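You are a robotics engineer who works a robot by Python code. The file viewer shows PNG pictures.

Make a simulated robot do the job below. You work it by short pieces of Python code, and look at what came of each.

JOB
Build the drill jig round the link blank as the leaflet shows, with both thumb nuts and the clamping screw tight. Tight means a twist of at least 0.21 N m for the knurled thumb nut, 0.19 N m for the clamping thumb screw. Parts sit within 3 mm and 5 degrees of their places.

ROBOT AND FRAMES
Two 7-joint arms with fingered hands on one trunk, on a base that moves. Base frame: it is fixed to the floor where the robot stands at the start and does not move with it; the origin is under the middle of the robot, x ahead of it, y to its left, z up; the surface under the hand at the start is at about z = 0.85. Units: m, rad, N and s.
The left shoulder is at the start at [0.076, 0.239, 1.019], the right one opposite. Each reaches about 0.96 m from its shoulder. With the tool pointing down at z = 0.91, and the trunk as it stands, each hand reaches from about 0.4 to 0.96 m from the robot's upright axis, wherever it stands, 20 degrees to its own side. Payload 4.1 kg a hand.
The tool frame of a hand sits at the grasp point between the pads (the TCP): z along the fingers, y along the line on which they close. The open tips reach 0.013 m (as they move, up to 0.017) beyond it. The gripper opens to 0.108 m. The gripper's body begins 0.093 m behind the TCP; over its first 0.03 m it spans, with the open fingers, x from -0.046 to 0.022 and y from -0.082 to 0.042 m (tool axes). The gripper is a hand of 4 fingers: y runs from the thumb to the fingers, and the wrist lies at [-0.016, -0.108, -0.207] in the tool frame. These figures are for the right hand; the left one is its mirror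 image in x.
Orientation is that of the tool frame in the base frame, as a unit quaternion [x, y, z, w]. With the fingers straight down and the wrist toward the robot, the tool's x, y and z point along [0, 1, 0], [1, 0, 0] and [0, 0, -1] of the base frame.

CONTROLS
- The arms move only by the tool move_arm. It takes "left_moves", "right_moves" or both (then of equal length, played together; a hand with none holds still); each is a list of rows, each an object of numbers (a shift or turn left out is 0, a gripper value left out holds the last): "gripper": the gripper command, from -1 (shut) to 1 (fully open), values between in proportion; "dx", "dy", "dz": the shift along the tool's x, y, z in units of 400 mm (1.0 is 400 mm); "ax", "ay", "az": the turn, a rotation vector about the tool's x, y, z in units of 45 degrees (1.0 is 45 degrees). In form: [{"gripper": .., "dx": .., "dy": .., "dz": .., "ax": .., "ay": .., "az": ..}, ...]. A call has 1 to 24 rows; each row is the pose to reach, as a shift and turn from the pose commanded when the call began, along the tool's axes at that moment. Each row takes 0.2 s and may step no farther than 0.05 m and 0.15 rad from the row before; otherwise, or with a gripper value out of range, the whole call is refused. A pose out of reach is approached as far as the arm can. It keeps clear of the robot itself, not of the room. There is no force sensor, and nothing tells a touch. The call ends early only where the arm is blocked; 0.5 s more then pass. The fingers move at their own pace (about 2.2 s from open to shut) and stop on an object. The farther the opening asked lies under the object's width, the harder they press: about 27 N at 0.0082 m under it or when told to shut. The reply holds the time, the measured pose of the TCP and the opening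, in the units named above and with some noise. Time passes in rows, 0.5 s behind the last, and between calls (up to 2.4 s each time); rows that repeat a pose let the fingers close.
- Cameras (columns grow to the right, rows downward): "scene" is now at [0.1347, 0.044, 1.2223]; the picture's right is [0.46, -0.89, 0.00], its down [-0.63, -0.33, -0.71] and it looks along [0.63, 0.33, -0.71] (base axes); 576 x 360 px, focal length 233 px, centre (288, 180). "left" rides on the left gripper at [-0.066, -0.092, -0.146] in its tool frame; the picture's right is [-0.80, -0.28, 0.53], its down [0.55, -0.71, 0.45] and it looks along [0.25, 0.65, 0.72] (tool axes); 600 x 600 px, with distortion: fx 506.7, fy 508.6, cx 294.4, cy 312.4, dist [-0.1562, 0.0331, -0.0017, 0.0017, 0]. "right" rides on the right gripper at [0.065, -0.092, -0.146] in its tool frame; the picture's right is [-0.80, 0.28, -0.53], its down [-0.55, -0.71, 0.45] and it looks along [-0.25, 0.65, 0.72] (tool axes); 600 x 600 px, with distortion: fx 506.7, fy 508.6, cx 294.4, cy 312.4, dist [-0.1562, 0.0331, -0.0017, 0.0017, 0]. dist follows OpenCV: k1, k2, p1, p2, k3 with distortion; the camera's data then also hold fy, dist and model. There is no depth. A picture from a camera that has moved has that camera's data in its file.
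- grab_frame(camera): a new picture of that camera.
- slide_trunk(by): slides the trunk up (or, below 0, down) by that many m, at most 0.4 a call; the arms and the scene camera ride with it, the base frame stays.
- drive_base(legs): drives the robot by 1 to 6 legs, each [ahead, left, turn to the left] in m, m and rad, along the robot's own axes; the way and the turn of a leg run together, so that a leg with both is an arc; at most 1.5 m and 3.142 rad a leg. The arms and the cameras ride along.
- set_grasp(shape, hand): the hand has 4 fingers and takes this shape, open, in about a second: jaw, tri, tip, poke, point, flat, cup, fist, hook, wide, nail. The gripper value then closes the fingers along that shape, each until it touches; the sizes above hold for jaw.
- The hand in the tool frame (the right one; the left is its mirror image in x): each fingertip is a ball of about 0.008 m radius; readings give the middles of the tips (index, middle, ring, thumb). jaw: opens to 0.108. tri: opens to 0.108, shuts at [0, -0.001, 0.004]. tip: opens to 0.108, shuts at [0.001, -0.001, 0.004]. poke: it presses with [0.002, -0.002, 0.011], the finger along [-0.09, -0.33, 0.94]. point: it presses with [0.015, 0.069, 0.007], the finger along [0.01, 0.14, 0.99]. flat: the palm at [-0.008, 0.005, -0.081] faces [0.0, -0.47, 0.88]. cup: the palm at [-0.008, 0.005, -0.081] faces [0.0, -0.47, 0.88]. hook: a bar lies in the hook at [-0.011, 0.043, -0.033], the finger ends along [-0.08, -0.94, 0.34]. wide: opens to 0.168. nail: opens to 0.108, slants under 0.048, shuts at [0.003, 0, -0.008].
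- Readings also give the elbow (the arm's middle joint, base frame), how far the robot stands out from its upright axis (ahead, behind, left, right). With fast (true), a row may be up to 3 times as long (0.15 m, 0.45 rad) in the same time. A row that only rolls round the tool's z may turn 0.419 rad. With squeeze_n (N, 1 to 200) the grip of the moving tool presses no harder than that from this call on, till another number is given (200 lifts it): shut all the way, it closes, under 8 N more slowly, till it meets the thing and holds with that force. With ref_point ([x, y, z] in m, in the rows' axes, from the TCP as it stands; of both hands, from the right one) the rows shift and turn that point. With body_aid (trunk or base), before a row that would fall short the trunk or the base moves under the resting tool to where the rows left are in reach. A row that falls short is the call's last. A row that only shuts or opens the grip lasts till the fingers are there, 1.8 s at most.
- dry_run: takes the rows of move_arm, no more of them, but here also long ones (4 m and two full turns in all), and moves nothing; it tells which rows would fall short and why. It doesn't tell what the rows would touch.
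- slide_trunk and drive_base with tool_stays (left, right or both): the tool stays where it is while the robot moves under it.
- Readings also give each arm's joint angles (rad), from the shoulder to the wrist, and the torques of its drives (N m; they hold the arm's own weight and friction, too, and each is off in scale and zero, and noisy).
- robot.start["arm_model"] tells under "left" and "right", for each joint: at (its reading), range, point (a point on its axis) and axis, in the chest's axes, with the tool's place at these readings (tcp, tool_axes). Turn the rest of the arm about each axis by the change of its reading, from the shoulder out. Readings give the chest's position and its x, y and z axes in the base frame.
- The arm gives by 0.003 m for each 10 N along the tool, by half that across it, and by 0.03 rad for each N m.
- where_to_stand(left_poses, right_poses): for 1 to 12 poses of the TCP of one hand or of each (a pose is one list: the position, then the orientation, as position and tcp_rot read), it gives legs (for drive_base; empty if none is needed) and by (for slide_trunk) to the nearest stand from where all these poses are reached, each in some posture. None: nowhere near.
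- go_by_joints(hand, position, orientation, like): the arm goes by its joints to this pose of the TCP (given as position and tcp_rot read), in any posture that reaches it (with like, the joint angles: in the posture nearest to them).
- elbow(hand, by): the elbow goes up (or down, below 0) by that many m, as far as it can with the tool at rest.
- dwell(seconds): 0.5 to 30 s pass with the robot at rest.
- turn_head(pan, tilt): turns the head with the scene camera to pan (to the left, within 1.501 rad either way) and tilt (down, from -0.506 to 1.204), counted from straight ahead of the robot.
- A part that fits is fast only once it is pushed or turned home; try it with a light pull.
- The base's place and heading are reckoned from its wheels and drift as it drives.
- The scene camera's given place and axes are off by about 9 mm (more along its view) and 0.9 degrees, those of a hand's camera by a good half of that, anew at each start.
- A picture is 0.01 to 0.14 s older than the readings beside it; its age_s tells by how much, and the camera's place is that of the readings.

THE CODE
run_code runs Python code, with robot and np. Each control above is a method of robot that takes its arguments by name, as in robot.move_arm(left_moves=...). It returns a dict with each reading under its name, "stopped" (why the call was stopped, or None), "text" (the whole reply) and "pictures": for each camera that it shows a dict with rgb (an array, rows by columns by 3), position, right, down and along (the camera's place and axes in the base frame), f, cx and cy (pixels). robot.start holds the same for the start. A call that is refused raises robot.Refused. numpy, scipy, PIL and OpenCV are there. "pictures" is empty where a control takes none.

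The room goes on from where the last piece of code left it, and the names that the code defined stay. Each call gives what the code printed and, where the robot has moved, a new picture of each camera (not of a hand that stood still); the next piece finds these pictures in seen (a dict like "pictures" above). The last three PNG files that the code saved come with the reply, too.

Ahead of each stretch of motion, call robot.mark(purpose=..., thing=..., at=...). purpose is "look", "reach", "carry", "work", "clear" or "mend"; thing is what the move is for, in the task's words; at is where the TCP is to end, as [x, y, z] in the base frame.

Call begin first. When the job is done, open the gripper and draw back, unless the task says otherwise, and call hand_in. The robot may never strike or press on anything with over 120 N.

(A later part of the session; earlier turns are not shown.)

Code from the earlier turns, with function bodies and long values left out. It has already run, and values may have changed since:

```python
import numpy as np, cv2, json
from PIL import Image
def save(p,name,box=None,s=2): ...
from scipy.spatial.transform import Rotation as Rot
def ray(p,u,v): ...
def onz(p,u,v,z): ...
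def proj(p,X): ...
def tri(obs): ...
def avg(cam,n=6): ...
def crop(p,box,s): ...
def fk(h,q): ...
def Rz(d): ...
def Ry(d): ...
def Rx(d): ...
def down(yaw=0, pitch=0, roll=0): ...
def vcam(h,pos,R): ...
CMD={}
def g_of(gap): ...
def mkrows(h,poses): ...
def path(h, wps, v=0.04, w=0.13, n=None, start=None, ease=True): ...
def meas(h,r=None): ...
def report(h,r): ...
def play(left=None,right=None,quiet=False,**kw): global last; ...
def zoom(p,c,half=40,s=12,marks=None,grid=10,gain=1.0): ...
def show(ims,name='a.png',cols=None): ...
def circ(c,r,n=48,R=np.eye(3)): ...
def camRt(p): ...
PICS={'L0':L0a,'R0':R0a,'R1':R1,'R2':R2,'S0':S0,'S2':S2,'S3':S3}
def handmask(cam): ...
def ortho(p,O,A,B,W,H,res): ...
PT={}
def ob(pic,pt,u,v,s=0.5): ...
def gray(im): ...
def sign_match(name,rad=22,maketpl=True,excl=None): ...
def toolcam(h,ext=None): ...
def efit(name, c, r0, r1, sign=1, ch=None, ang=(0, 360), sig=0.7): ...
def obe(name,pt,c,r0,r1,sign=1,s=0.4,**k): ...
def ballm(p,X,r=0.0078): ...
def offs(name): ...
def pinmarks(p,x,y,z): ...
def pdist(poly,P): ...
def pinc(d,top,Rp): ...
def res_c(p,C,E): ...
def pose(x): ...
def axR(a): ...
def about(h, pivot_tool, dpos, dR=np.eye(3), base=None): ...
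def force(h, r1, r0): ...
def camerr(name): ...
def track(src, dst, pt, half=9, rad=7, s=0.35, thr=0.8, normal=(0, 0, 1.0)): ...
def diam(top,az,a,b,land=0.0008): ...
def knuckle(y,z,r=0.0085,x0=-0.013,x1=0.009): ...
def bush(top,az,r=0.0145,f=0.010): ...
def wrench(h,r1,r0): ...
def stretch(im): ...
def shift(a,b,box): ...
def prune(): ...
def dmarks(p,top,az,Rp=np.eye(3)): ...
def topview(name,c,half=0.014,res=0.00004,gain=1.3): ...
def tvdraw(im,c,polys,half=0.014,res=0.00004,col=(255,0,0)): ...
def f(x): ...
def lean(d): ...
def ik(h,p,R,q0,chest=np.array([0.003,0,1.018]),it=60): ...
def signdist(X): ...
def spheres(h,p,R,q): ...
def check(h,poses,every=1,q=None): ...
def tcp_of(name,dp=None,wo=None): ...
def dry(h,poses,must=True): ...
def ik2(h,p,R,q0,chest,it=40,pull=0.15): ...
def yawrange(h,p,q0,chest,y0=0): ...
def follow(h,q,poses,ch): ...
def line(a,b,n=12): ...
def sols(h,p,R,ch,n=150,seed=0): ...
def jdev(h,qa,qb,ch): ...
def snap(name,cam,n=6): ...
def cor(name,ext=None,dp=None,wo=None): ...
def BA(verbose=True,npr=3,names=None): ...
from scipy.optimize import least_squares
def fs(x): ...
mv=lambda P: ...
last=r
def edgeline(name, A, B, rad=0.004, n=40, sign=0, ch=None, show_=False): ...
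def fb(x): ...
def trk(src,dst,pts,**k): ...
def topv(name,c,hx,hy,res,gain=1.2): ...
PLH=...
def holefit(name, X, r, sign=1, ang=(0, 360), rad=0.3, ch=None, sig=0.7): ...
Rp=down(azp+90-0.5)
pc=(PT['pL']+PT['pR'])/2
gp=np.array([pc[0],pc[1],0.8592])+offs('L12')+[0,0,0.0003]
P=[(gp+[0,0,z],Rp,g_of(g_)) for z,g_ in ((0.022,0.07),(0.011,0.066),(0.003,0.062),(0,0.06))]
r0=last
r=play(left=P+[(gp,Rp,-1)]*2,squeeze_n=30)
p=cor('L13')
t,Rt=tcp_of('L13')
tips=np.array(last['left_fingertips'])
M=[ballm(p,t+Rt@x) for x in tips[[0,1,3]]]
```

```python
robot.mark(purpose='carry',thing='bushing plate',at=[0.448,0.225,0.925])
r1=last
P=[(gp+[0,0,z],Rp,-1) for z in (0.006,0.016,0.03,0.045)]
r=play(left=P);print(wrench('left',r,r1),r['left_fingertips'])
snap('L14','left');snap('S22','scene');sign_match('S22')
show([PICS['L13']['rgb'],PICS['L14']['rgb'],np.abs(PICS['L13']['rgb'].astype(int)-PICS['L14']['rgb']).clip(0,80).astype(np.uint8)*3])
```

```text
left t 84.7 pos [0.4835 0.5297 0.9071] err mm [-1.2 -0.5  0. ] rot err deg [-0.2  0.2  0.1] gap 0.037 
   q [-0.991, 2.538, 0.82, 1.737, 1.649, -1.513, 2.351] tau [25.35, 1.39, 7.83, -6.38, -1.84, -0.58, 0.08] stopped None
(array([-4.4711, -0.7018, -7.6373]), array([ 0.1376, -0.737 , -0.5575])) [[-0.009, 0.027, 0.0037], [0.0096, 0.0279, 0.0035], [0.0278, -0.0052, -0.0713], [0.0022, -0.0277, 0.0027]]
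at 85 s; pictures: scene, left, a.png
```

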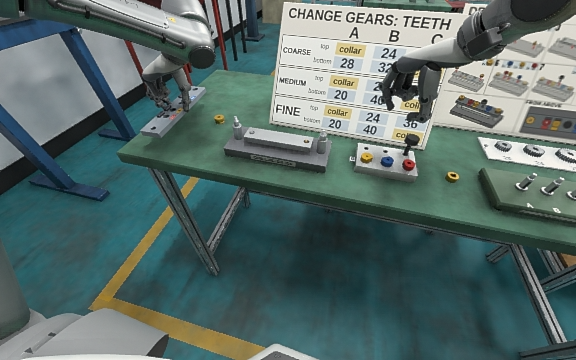

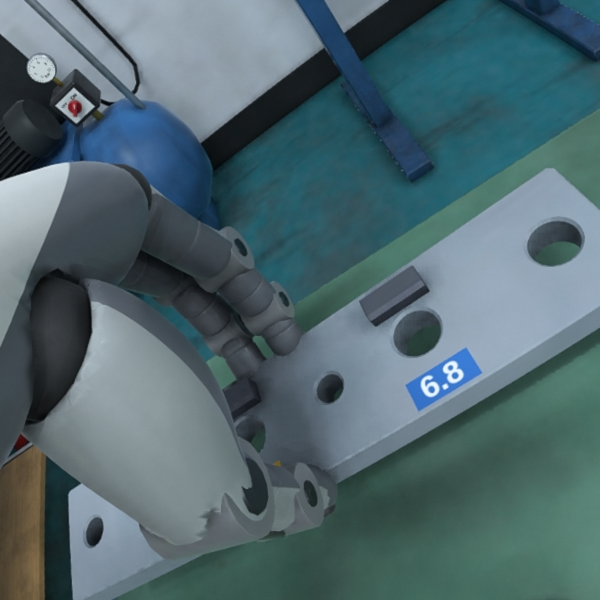

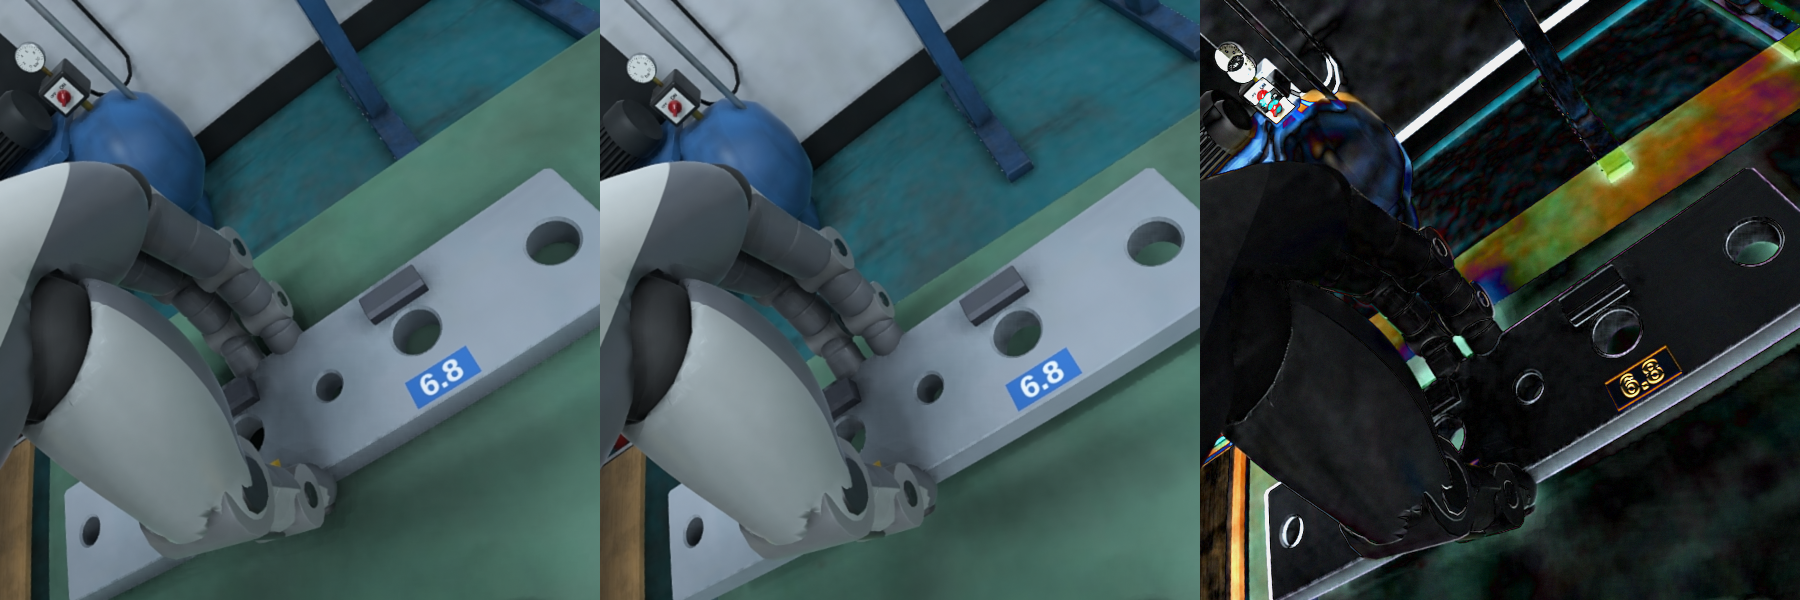

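```python
# plate model in its own frame: origin between the post holes on top, x to the back, y toward pL
d=PT['pL']-PT['pR'];d[2]=0;uy=d/np.linalg.norm(d);ux=np.array([uy[1],-uy[0],0]);Rpl0=np.stack([ux,uy,[0,0,1]],1);pc=(PT['pL']+PT['pR'])/2
PM={k:Rpl0.T@(PT[k]-pc) for k in PLH};print({k:np.round(v*1e3,1).tolist() for k,v in PM.items()})
PR={'pR':0.0082,'pB':0.0082,'pS':0.0052,'pY':0.0082,'pD':0.0082,'pL':0.006}
for k in PM: PM[k][0]=0;PM[k][2]=0
def platefit(name,guess,ks=('pR','pB','pS','pL'),prior=0.01):
    C,Rp_=guess;p=cor(name);O={}
    for k in ks:
        X,r_,e,uv=holefit(name,C+Rp_@PM[k],PR[k],rad=0.2);O[k]=uv;print('  ',k,round(r_*1e3,2),round(e,2),np.round(uv,1))
    def f_(x):
        R_=Rp_@Rot.from_rotvec(x[3:]).as_matrix()
        return np.concatenate([(proj(p,C+x[:3]+R_@PM[k]).ravel()-O[k])/0.4 for k in ks]+[[x[4]/prior]])
    s_=least_squares(f_,np.zeros(6),x_scale=0.001);print('   fit',np.round(s_.x*1e3,1),'sd',np.round(np.sqrt(np.diag(np.linalg.inv(s_.jac.T@s_.jac)))*1e3,1),round(s_.cost,2))
    return C+s_.x[:3],Rp_@Rot.from_rotvec(s_.x[3:]).as_matrix()
C13,R13_=platefit('L13',(pc,Rpl0));t,Rt=tcp_of('L13');plT13=(Rt.T@(C13-t),Rt.T@R13_)
t,Rt=tcp_of('L14');C14,R14_=platefit('L14',(t+Rt@plT13[0],Rt@plT13[1]));plT=(Rt.T@(C14-t),Rt.T@R14_);print(plT13,plT)
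cp=(PT['postL']+PT['postR'])/2;d=PT['postL']-PT['postR'];HP=np.degrees(np.arctan2(-d[0],d[1]));print(cp,HP,np.linalg.norm(d))
Rq=Rz(HP)@plT[1].T;hov=np.array([cp[0],cp[1],0.952])-Rq@plT[0]+[0.0008,0.0016,0.004]
print(hov,np.degrees(Rot.from_matrix(Rq@down(2.2).T).as_rotvec()))
P=path('left',[(gp+[-0.005,-0.03,0.095],down(85)),((0.457,0.36,0.978),down(35)),(hov+[0,0.012,0.016],Rq),(hov,)],v=0.04,w=0.12)
print(len(P));dry('left',P)
for p_,R_,g_ in P:
    Q=p_+(plT[0]+np.array([[sx*0.025,sy*0.122,-0.014] for sx in(1,-1) for sy in (1,-1)])@plT[1].T)@R_.T;print(np.round(p_,3),round(Q[:,2].min(),3),np.round(signdist(Q).min(),3))
```

```text
{'pR': [0.0, -104.9, -0.0], 'pB': [-0.0, -53.9, -0.0], 'pS': [0.1, -18.9, 0.0], 'pY': [0.1, 18.2, 0.0], 'pD': [0.2, 50.1, 0.0], 'pL': [0.0, 104.9, 0.0]}
   pR 8.14 0.03 [552.2 242.1]
   pB 8.16 0.06 [415.8 331.4]
   pS 5.2 0.05 [328.8 386.4]
   pL 5.97 0.05 [ 90.9 530.4]
   fit [  0.1   0.6  -0.9   0.6  -0.  -10.8] sd [ 0.1  0.1  0.2  2.3 10.   1.6] 0.12
   pR 8.29 0.06 [553.7 242.8]
   pB 8.21 0.04 [416.5 332.8]
   pS 5.18 0.03 [329.5 388.1]
   pL 5.9 0.11 [ 94.3 531.1]
   fit [  0.   -0.5  -0.4 -13.6  -0.   -5.4] sd [ 0.1  0.1  0.2  2.3 10.   1.6] 0.03
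(array([ 0.0007, -0.0001, -0.0002]), array([[-0.0048,  1.    , -0.0018],
       [ 1.    ,  0.0048, -0.0016],
       [-0.0016, -0.0018, -1.    ]])) (array([ 0.0007, -0.0006,  0.0002]), array([[-0.0102,  0.9999,  0.0118],
       [ 0.9999,  0.0103, -0.0015],
       [-0.0016,  0.0118, -0.9999]]))
[0.4472 0.223  0.932 ] 2.661346811316222 0.20971885546846022
[0.4487 0.2239 0.9562] [0.6699 0.1161 1.0489]
16
every row is in reach
[0.483 0.522 0.925] 0.909 0.209
[0.48  0.505 0.954] 0.938 0.179
[0.477 0.486 0.961] 0.946 0.149
[0.474 0.469 0.966] 0.951 0.121
[0.471 0.452 0.97 ] 0.954 0.097
[0.468 0.434 0.973] 0.958 0.08
[0.465 0.417 0.975] 0.96 0.073
[0.462 0.399 0.977] 0.961 0.065
[0.459 0.379 0.978] 0.962 0.059
[0.457 0.359 0.978] 0.962 0.068
[0.455 0.335 0.978] 0.962 0.079
[0.452 0.31  0.977] 0.962 0.091
[0.45  0.283 0.976] 0.961 0.102
[0.449 0.256 0.974] 0.96 0.113
[0.449 0.234 0.971] 0.957 0.122
[0.449 0.224 0.956] 0.942 0.114
at 85 s; pictures: scene
```

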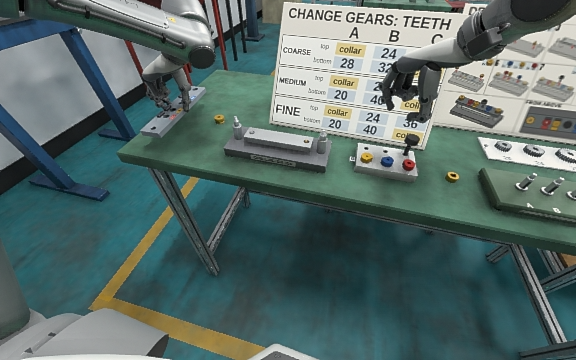

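```python
r=play(left=P)
for a,c_ in [('L15','left'),('R34','right'),('S23','scene')]: snap(a,c_);print(a,sign_match(a))
trk('R30','R34',['bY','bB','bR','baseBR'],half=7,rad=5)
BA(npr=3,names=[]);print(prune(),offs('L15'))
t,Rt=tcp_of('L15');C15,R15_=platefit('L15',(t+Rt@plT[0],Rt@plT[1]));print(C15,cp,np.degrees(Rot.from_matrix(R15_@Rz(HP).T).as_rotvec()))
for a in ['L15','R34']:
    p=cor(a);im=cv2.resize(p['rgb'],None,fx=2,fy=2,interpolation=cv2.INTER_CUBIC)
    for k in PM:
        u=proj(p,circ(C15+R15_@PM[k],PR[k]))
        if np.all(np.abs(u)<2000): cv2.polylines(im,[(u*2+0.5).round().astype(np.int32)],False,(255,0,0),1)
    for k in ['postL','postR']:
        u=proj(p,circ(PT[k],0.003));cv2.polylines(im,[(u*2+0.5).round().astype(np.int32)],False,(0,255,0),1)
    Image.fromarray(im).save(a+'.png')
```

```text
left t 89.1 pos [0.4492 0.2237 0.9556] err mm [ 0.5 -0.2 -0.6] rot err deg [-0.2  0.1  0.4] gap 0.0368 
   q [-0.853, 2.543, 1.079, 2.26, 1.34, -1.016, 1.613] tau [20.71, -0.98, 9.07, -6.61, -1.85, 0.08, 0.03] stopped None
L15 8
R34 7
S23 10
epoch 1 [ 0.9 -0.6 -1.2 -0.   0.1 -0.1] sd [0.7 0.8 0.8 0.3 0.3 0.3]
L15 7 rms 0.06 dp [ 0.3  0.1  0.4  0.1 -0.  -0.5] []
R34 11 rms 0.06 dp [-1.1 -0.5  0.6 -0.2  0.7 -0.6] []
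S23 10 rms 0.02 dp [-0.1 -0.2 -0.1 -0.1  0.   0. ] []
[('L15', 'sgbot1')] [-0.0002  0.0018  0.0052]
   pR 8.17 0.06 [558.8 246.7]
   pB 8.21 0.09 [419.6 334.8]
   pS 5.12 0.03 [331.3 388.4]
   pL 6.0 0.08 [ 94.7 526.4]
   fit [  0.1  -0.5  -0.3   2.9   0.  -18. ] sd [ 0.1  0.1  0.2  2.3 10.   1.6] 0.23
[0.4483 0.2223 0.9506] [0.4472 0.223  0.932 ] [ 0.0028 -0.043  -0.6979]
at 89 s; pictures: scene, left, L15.png, R34.png
```

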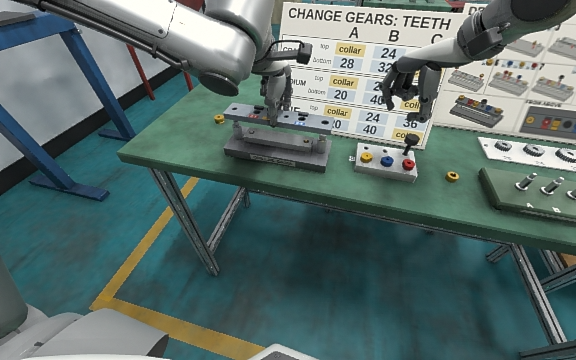

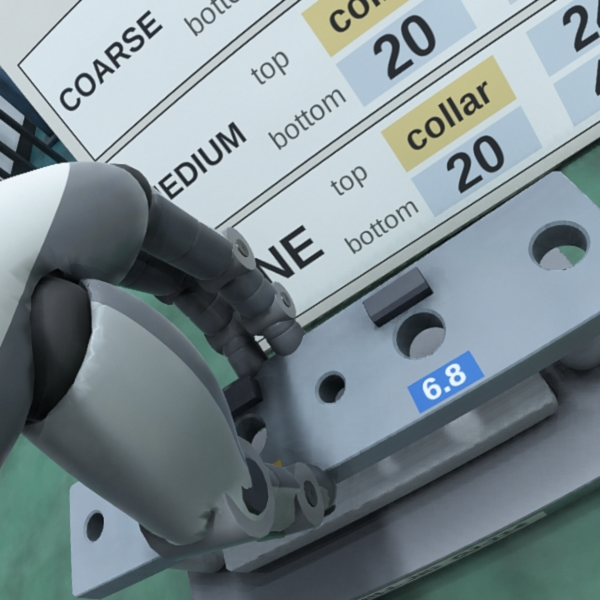

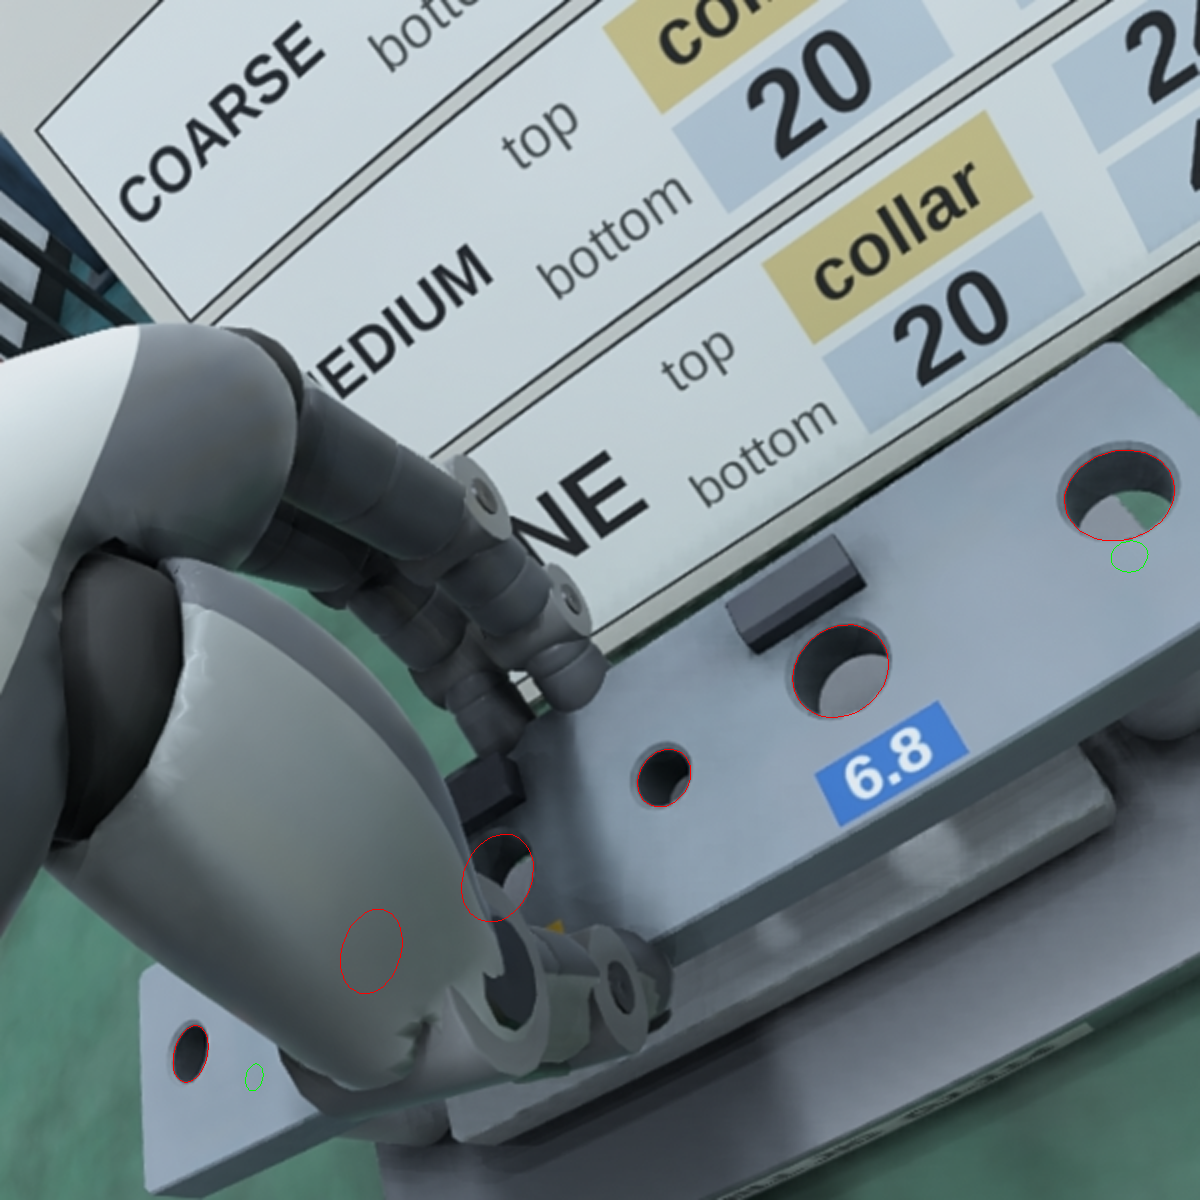

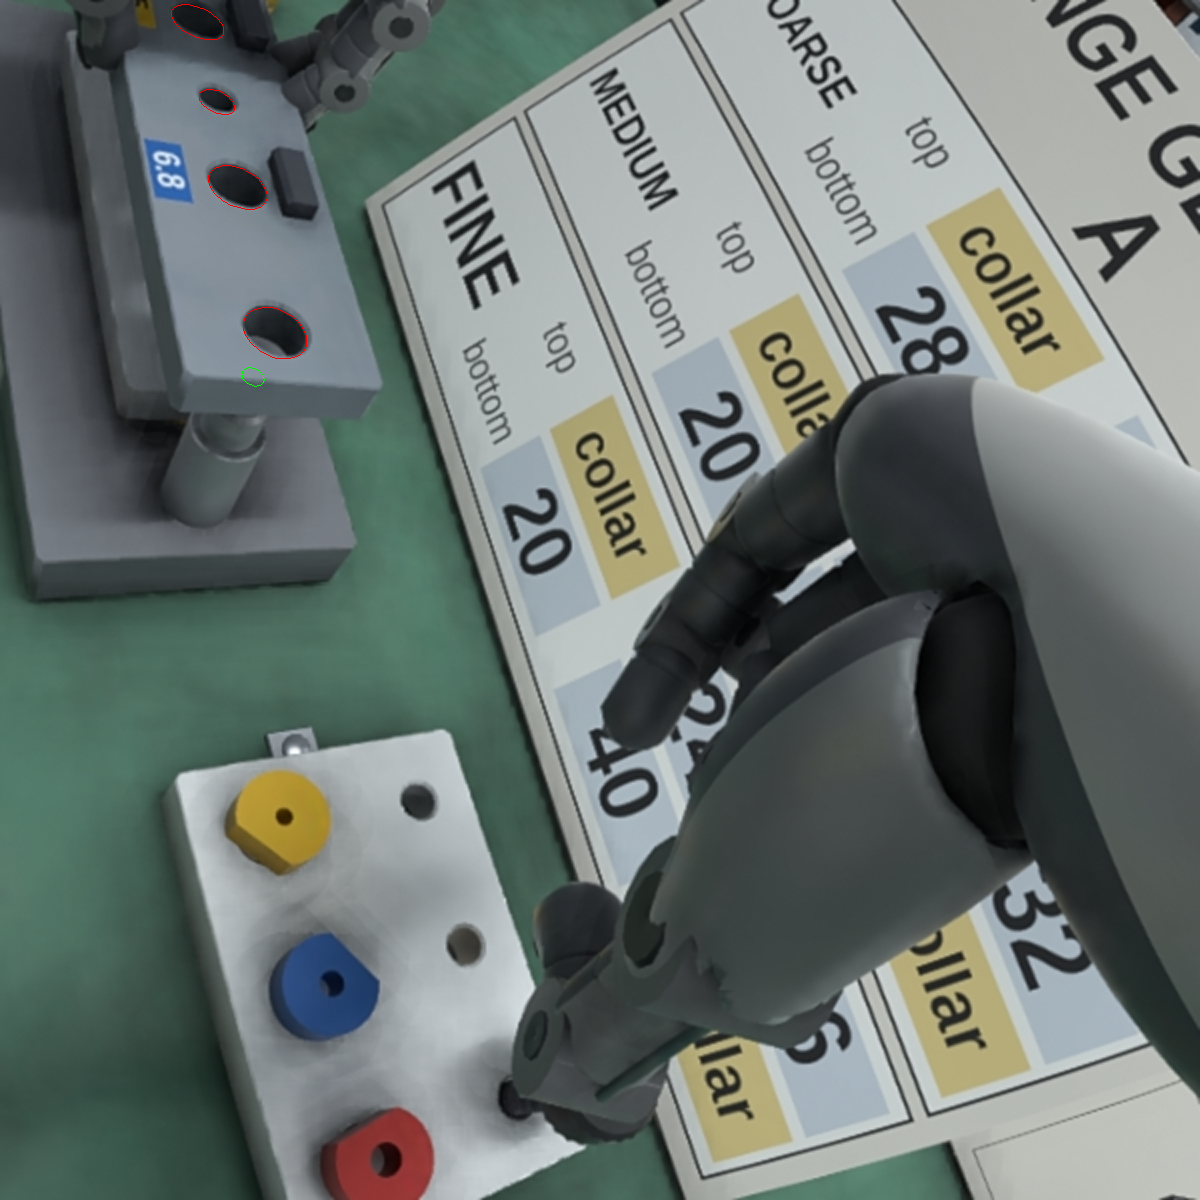

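```python
t,Rt=tcp_of('L15');piv=Rt.T@(C15-t);cp=(PT['postL']+PT['postR'])/2
dR=Rz(HP)@R15_.T
A=about('left',piv,[cp[0]-C15[0]+0.0002,cp[1]-C15[1]+0.0001,-0.002],dR);print(A[0]-CMD['left'][0])
r0=last
P=[A]+[(A[0]-[0,0,z],A[1],A[2]) for z in (0.003,0.007,0.011,0.014,0.0165,0.019)]
robot.mark(purpose='carry',thing='bushing plate',at=(A[0]-[0,0,0.028]).tolist())
r=play(left=P);print(wrench('left',r,r0))
for a,c_ in [('L16','left'),('R35','right')]: snap(a,c_);print(a,sign_match(a))
trk('R30','R35',['bY','bB','bR','baseBR'],half=7,rad=5)
BA(npr=2,names=[]);print(prune(),offs('L16'))
t,Rt=tcp_of('L16');C16,R16_=platefit('L16',(t+Rt@piv,Rt@tcp_of('L15')[1].T@R15_));print(C16,cp,np.degrees(Rot.from_matrix(R16_@Rz(HP).T).as_rotvec()))
show([crop(PICS['R35'],(0,0,300,300),3),crop(PICS['L16'],(450,150,600,300),3),crop(PICS['L16'],(30,450,180,600),3)])
```

```text
[-0.001   0.0008 -0.002 ]
left t 91.0 pos [0.4493 0.2235 0.9354] err mm [ 1.6 -1.2  0.2] rot err deg [-0.3 -0.1  0. ] gap 0.0368 
   q [-0.881, 2.55, 1.052, 2.285, 1.272, -1.0, 1.672] tau [19.7, -1.81, 7.63, -4.47, -0.96, -0.13, -0.14] stopped None
(array([ 5.8537, -3.1299,  0.9962]), array([0.362 , 0.114 , 0.2191]))
L16 5
R35 7
epoch 1 [ 0.9 -0.6 -1.3 -0.   0.1 -0.2] sd [0.7 0.8 0.8 0.3 0.3 0.3]
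L16 4 rms 0.05 dp [-0.8  0.1  0.2  0.1  0.4  0.2] []
R35 11 rms 0.09 dp [-0.5 -0.3  0.3 -0.   0.2  0.2] []
[('L16', 'sgbot1')] [0.0008 0.0016 0.004 ]
   pR 8.29 0.06 [557.  241.8]
   pB 8.19 0.04 [417.6 332.4]
   pS 5.12 0.03 [330.4 387.5]
   pL 6.89 0.1 [ 97.1 526.2]
   fit [  0.2  -0.    0.4 -17.6  -0.    0.6] sd [ 0.1  0.1  0.2  2.3 10.   1.6] 1.72
[0.4466 0.2233 0.9312] [0.4472 0.223  0.932 ] [-1.0853 -0.1342 -0.186 ]
at 91 s; pictures: scene, left
```

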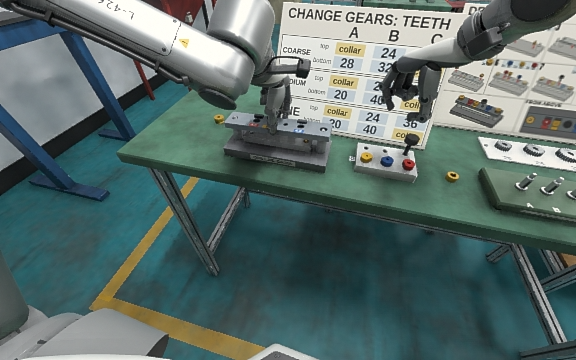

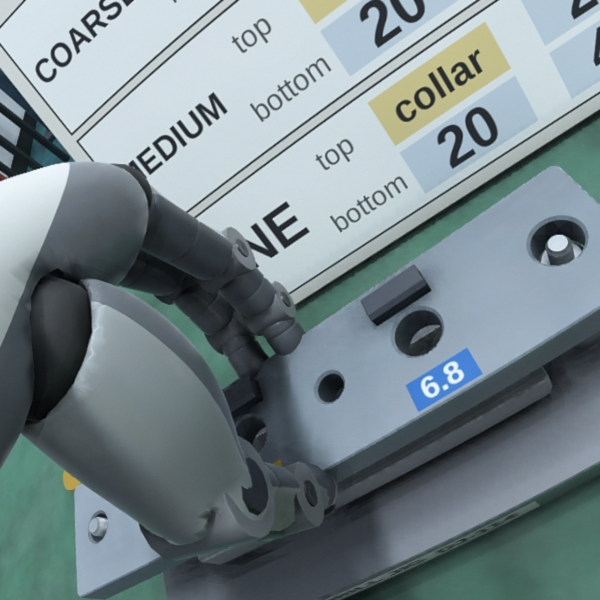

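```python
ims=[]
for a,k,hk in [('L16','postR','pR'),('R35','postR','pR'),('L16','postL','pL')]:
    p=cor(a);X=C16+R16_@PM[hk];ims.append(zoom(p,proj(p,X).ravel(),38,8,[proj(p,circ(X,PR[hk])),(proj(p,circ(PT[k],0.003)),(0,255,0)),(proj(p,circ(PT[k]-[0,0,0.0115],0.0075 if k=='postR' else 0.0055)),(0,255,255))],gain=1.4))
show(ims)
show([crop(PICS['R35'],(0,0,300,300),3)],'b.png')
```

```text
at 91 s; pictures: a.png, b.png
```

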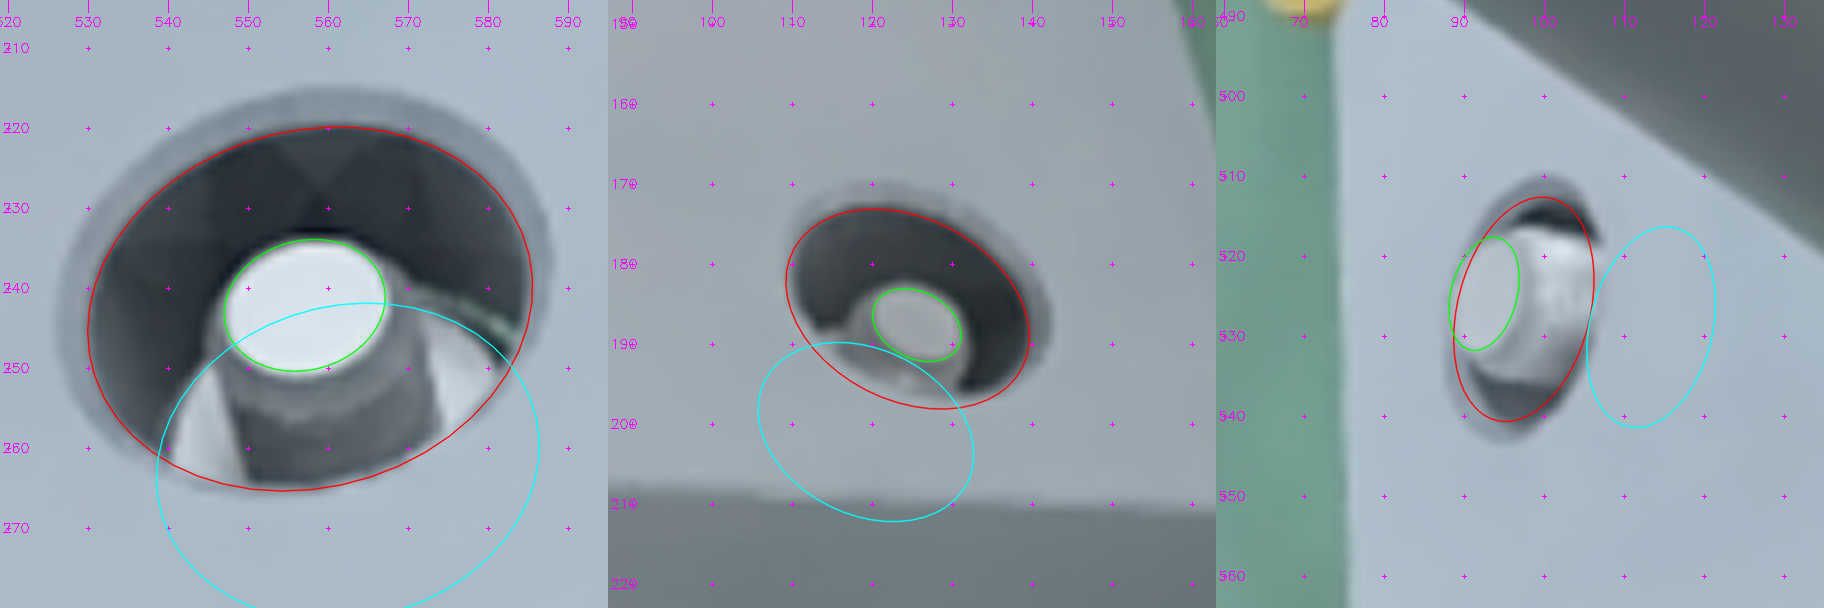

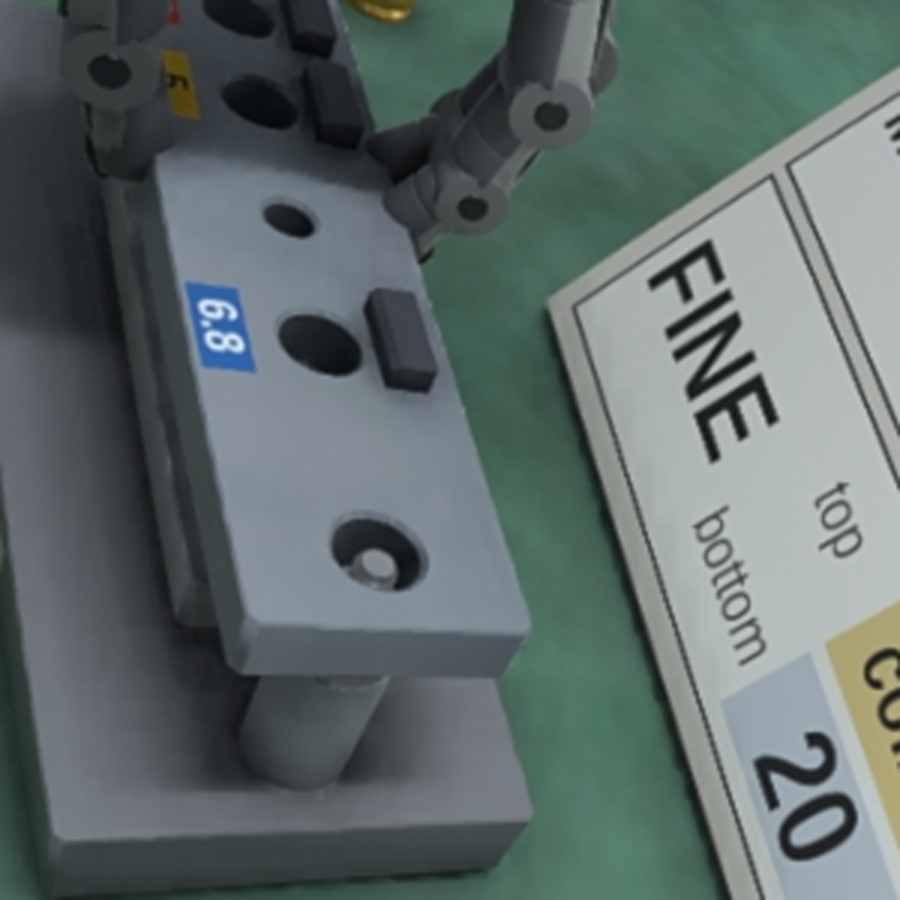

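```python
A=about('left',piv,[0.0008,-0.0003,0],Rz(0.35))
P=[A]+[(A[0]-[0,0,z],A[1],A[2]) for z in (0.0005,0.002,0.004)]
r=play(left=P);print(wrench('left',r,r0))
for a,c_ in [('L17','left'),('R36','right')]: snap(a,c_);print(a,sign_match(a))
trk('R30','R36',['bY','bB','bR','baseBR'],half=7,rad=5)
BA(npr=2,names=[]);print(prune(),offs('L17'))
t,Rt=tcp_of('L17');C17,R17_=platefit('L17',(t+Rt@piv,Rt@tcp_of('L15')[1].T@R15_));print(C17,cp,np.degrees(Rot.from_matrix(R17_@Rz(HP).T).as_rotvec()))
def postviews(a,b,C,R_):
    ims=[]
    for a,k,hk in [(a,'postR','pR'),(b,'postR','pR'),(a,'postL','pL')]:
        p=cor(a);X=C+R_@PM[hk];ims.append(zoom(p,proj(p,X).ravel(),38,8,[proj(p,circ(X,PR[hk])),(proj(p,circ(PT[k],0.003)),(0,255,0))],gain=1.4))
    show(ims)
postviews('L17','R36',C17,R17_)
```

```text
left t 92.3 pos [0.4497 0.2228 0.9325] err mm [ 1.2 -1.6  1.3] rot err deg [-0.2  0.  -0.2] gap 0.0364 
   q [-0.888, 2.557, 1.047, 2.281, 1.262, -0.997, 1.682] tau [21.37, -1.34, 8.8, -6.12, -1.73, -0.12, 0.22] stopped None
(array([ 2.8529, -0.7323, -0.678 ]), array([ 0.0969,  0.3962, -0.2167]))
L17 5
R36 7
epoch 1 [ 0.9 -0.6 -1.3 -0.   0.1 -0.2] sd [0.7 0.8 0.8 0.3 0.3 0.3]
L17 4 rms 0.07 dp [-0.   0.2  0.   0.1  0.1 -0.3] []
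R36 11 rms 0.05 dp [-0.4 -0.2  0.2  0.   0.2  0.3] []
[('L17', 'sgbot1')] [0.0002 0.0019 0.0042]
   pR 8.19 0.12 [557.3 246. ]
   pB 8.13 0.05 [418.2 334.5]
   pS 5.1 0.03 [330.5 388.8]
   pL 6.8 0.2 [ 94.2 526.4]
   fit [ 0.1  0.3  0.2 -2.  -0.   0.8] sd [ 0.1  0.1  0.2  2.3 10.   1.6] 1.16
[0.4478 0.223  0.9268] [0.4472 0.223  0.932 ] [-0.2579  0.0917  0.0164]
at 92 s; pictures: scene, left, a.png
```

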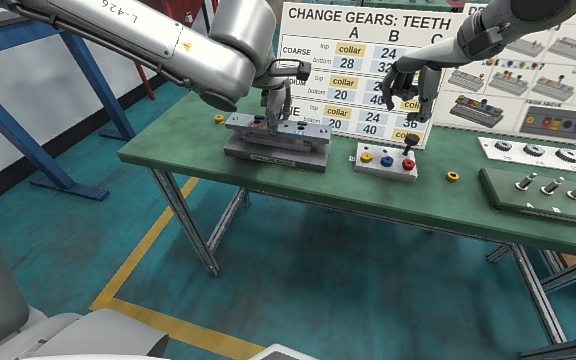

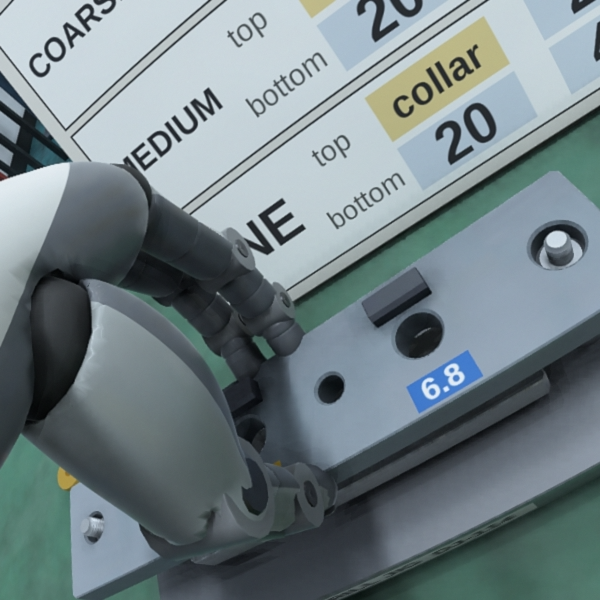

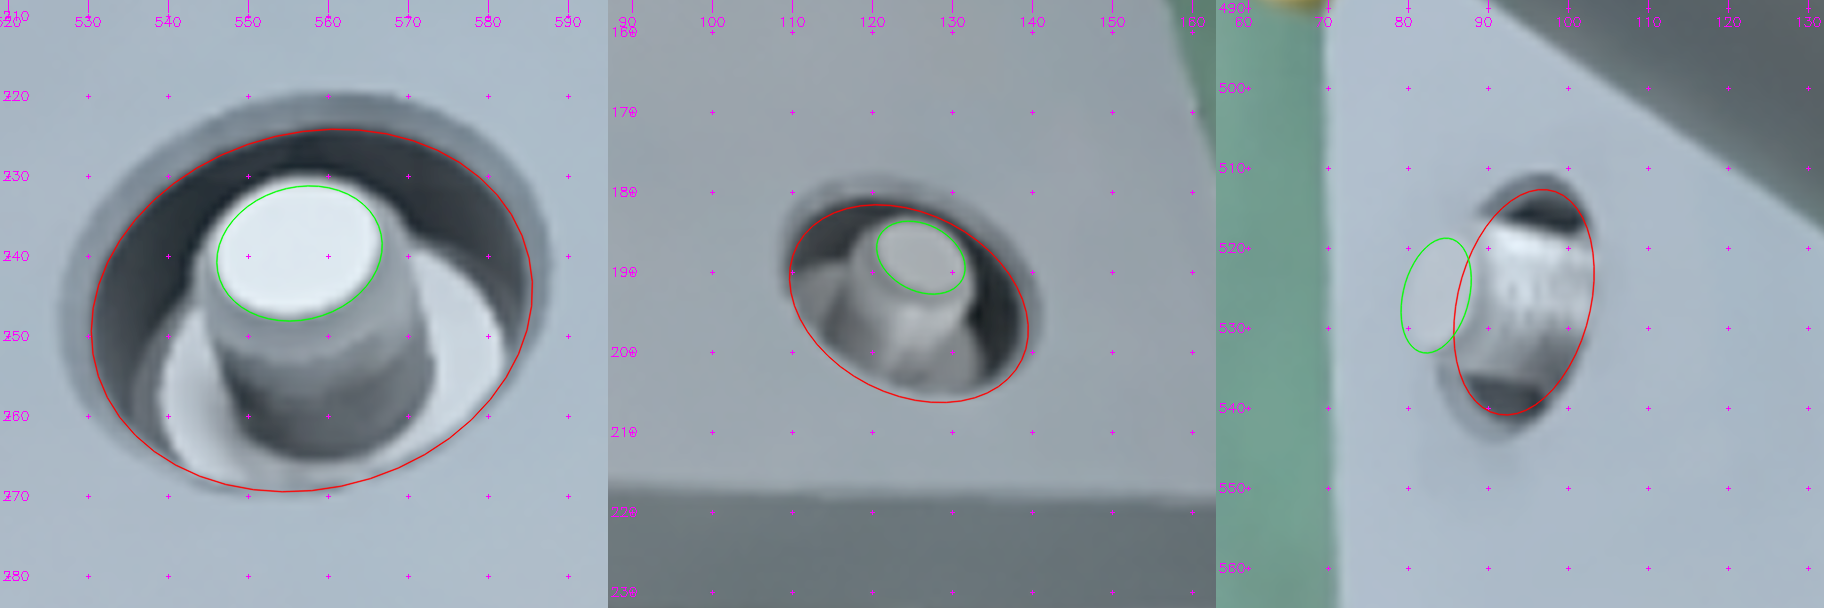

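```python
A=CMD['left'];r1=last
P=[(A[0]-[0.0002,0,z],A[1],A[2]) for z in (0.003,0.006,0.009,0.0115)]
robot.mark(purpose='work',thing='bushing plate',at=P[-1][0].tolist())
r=play(left=P);print(wrench('left',r,r0),wrench('left',r,r1))
for a,c_ in [('L18','left'),('R37','right')]: snap(a,c_);print(a,sign_match(a))
trk('R30','R37',['bY','bB','bR','baseBR'],half=7,rad=5);print(trk('R30','R37',['postR'],half=5,rad=5,thr=0.6),trk('L11','L18',['postR'],half=9,rad=7,thr=0.6))
BA(npr=2,names=[]);print(prune(),offs('L18'))
t,Rt=tcp_of('L18');C18,R18_=platefit('L18',(t+Rt@piv+[0,0,0.001],Rz(HP)));print(C18,cp,np.degrees(Rot.from_matrix(R18_@Rz(HP).T).as_rotvec()))
postviews('L18','R37',C18,R18_)
show([crop(PICS['R37'],(0,0,300,300),3)],'b.png')
```

```text
left t 93.6 pos [0.4505 0.2237 0.9244] err mm [ 2.2 -0.7  4.7] rot err deg [-0.4 -0.4 -0. ] gap 0.0364 
   q [-0.927, 2.553, 1.063, 2.286, 1.222, -1.007, 1.703] tau [14.48, 1.02, 4.63, -2.33, 0.11, 0.13, -0.08] stopped None
(array([ 3.8874, -0.0976, 12.9083]), array([ 0.0191,  0.2987, -0.0616])) (array([ 1.0534,  0.6165, 13.6385]), array([-0.0733, -0.0824,  0.1575]))
L18 5
R37 7
{'postR': (array([ 0.8, -1.2]), 0.76)} {'postR': (array([-1.,  3.]), 0.97)}
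epoch 1 [ 1.  -0.7 -1.1 -0.   0.1 -0.2] sd [0.7 0.8 0.8 0.3 0.3 0.3]
L18 6 rms 0.07 dp [-0.1 -0.1 -1.1  0.2 -0.6 -0.1] []
R37 12 rms 0.11 dp [ 0.  -0.6 -0.3 -0.1  0.5  0. ] []
[] [ 0.0004  0.0015 -0.0019]
   pR 9.18 0.05 [558.7 244.9]
   pB 8.14 0.03 [419.2 334.7]
   pS 5.11 0.03 [330.7 388.4]
   pL 6.7 0.35 [ 92.8 525.3]
   fit [-0.2 -0.1  0.  -3.   0.  -0.4] sd [ 0.1  0.1  0.2  2.3 10.   1.6] 7.23
[0.4472 0.223  0.9221] [0.4472 0.223  0.932 ] [-0.1708 -0.0079 -0.0213]
at 94 s; pictures: scene, left, a.png, b.png
```

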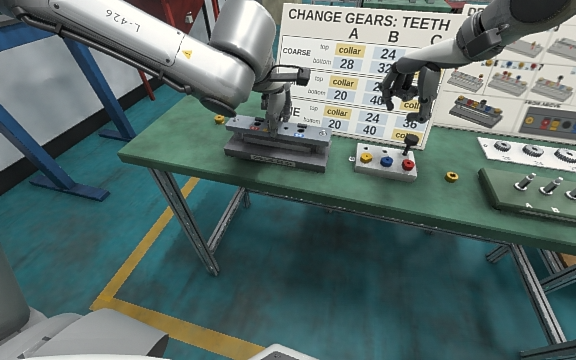

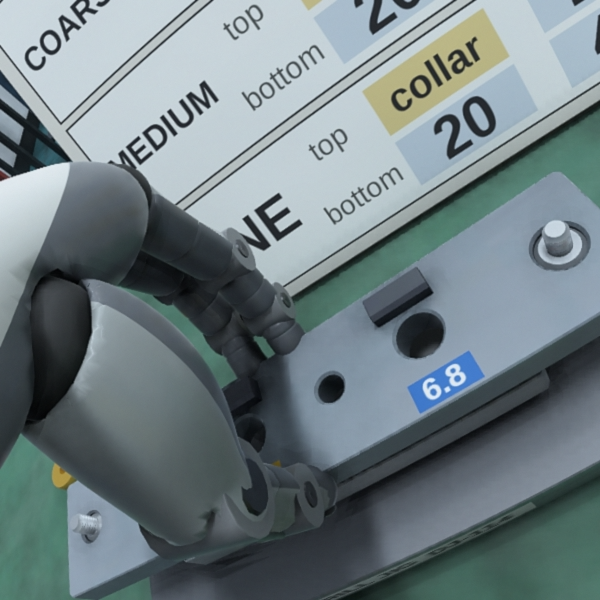

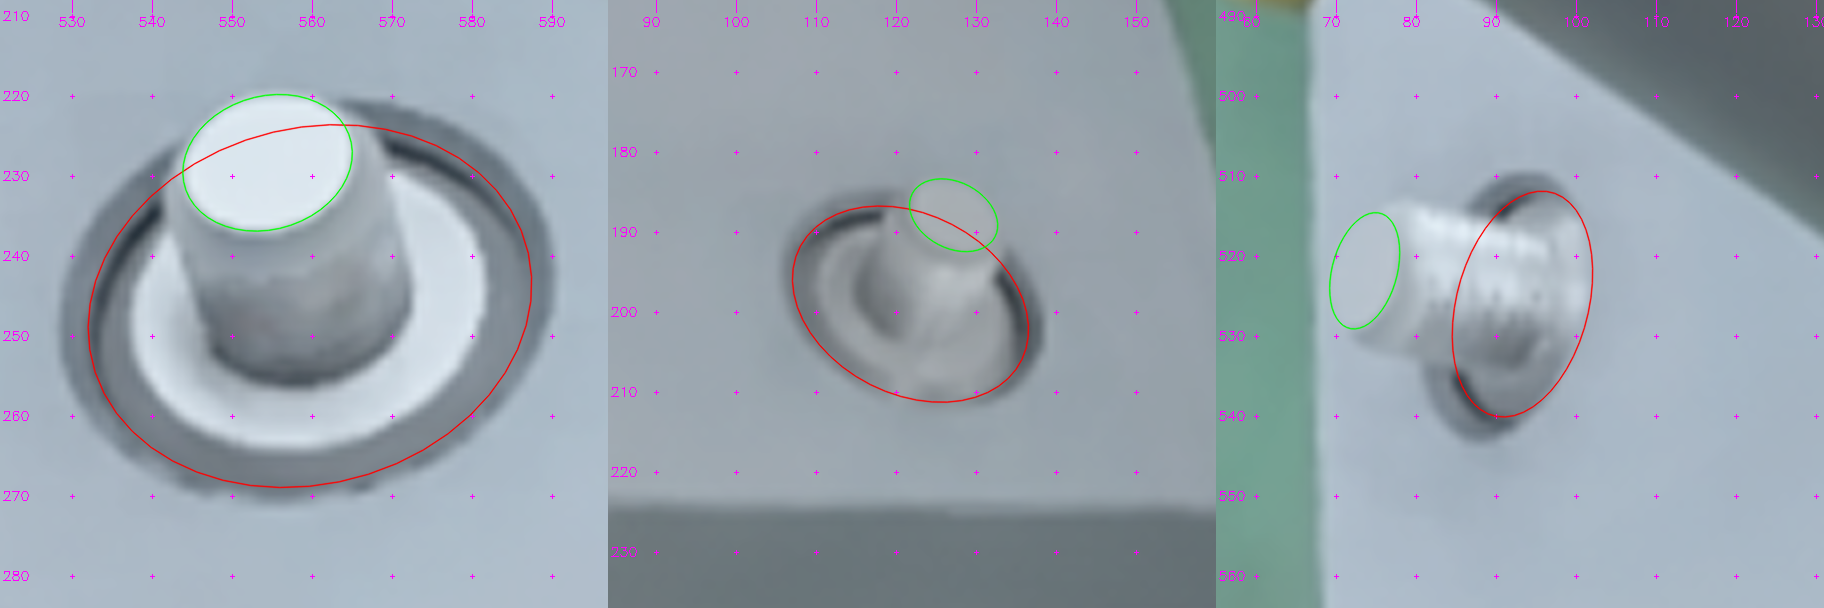

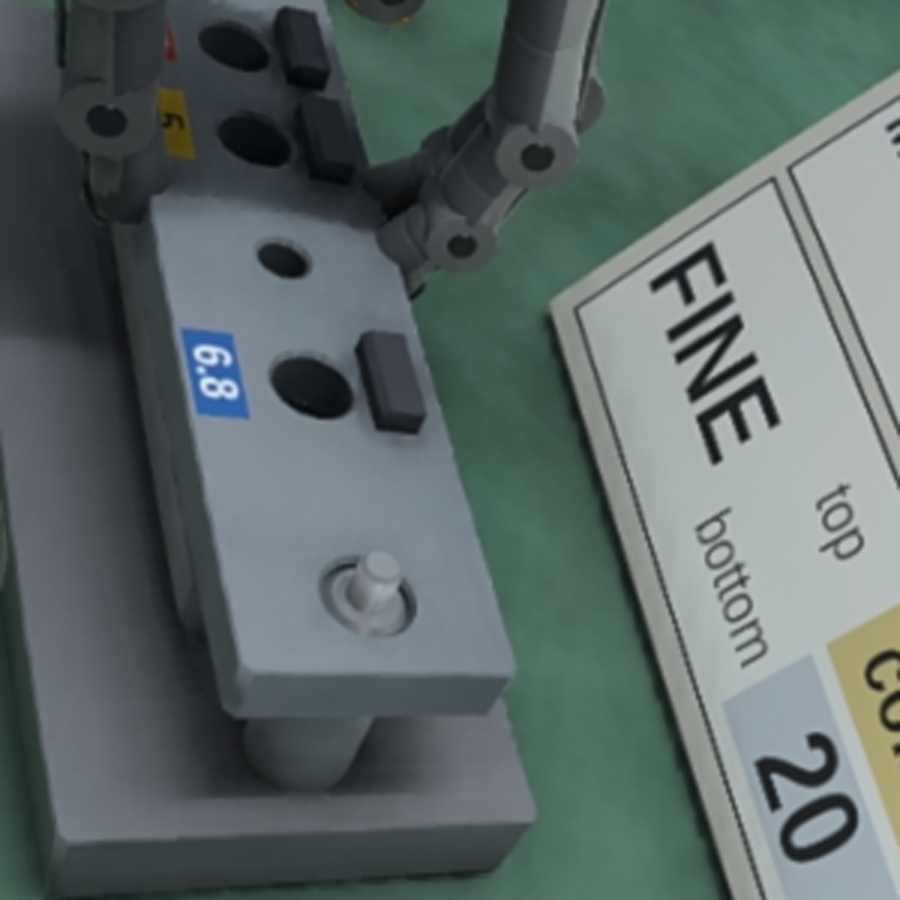

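```python
ims=[]
for a in ['L9','L1','R9','R12','L0','R29']:
    p=cor(a);X=PT['nut1'];u=proj(p,X-[0,0,0.007]).ravel()
    ims.append(zoom(p,u,36,7,[proj(p,circ(X,0.013)),(proj(p,circ(X-[0,0,0.010],0.013)),(0,255,0)),(proj(p,circ(X-[0,0,0.016],0.011)),(0,255,255))],grid=0,gain=1.3))
show(ims,cols=3);print(PT['nut1'])
A=CMD['left']
for sgn in (1,-1):
    Q=[(PT['postL']+[0,0,0.01],down(sgn*y),0) for y in range(0,240,10)]
    print(robot.dry_run(left_moves=mkrows('left',Q))['text'][:700])
```

```text
[0.5274 0.4341 0.8631]
left hand would fall short: row 9, 10, 11, 12, 13, 14, 15, 16, 17, 18, 19, 20, 21, 22, 23, 24 (row 9: joint 1, 2 at its end (1 is at the shoulder); short by 0.002 m and 0.209 rad; another posture of the arm reaches the last pose; with body_aid the robot looks for a place from which the rows are in reach)
left fingertips at the last pose, as now bent (base frame): [[0.417, 0.313, 0.937], [0.431, 0.3, 0.937], [0.466, 0.314, 1.012], [0.462, 0.348, 0.938]]
left hand would fall short: row 14, 15, 16, 17, 18, 19, 20, 21, 22, 23, 24 (row 14: joint 1, 2 at its end (1 is at the shoulder); short by 0.002 m and 0.192 rad; another posture of the arm reaches the last pose; with body_aid the robot looks for a place from which the rows are in reach)
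left fingertips at the last pose, as now bent (base frame): [[0.432, 0.354, 0.937], [0.417, 0.343, 0.937], [0.424, 0.306, 1.012], [0.459, 0.303, 0.938]]
at 94 s; pictures: scene, a.png
```

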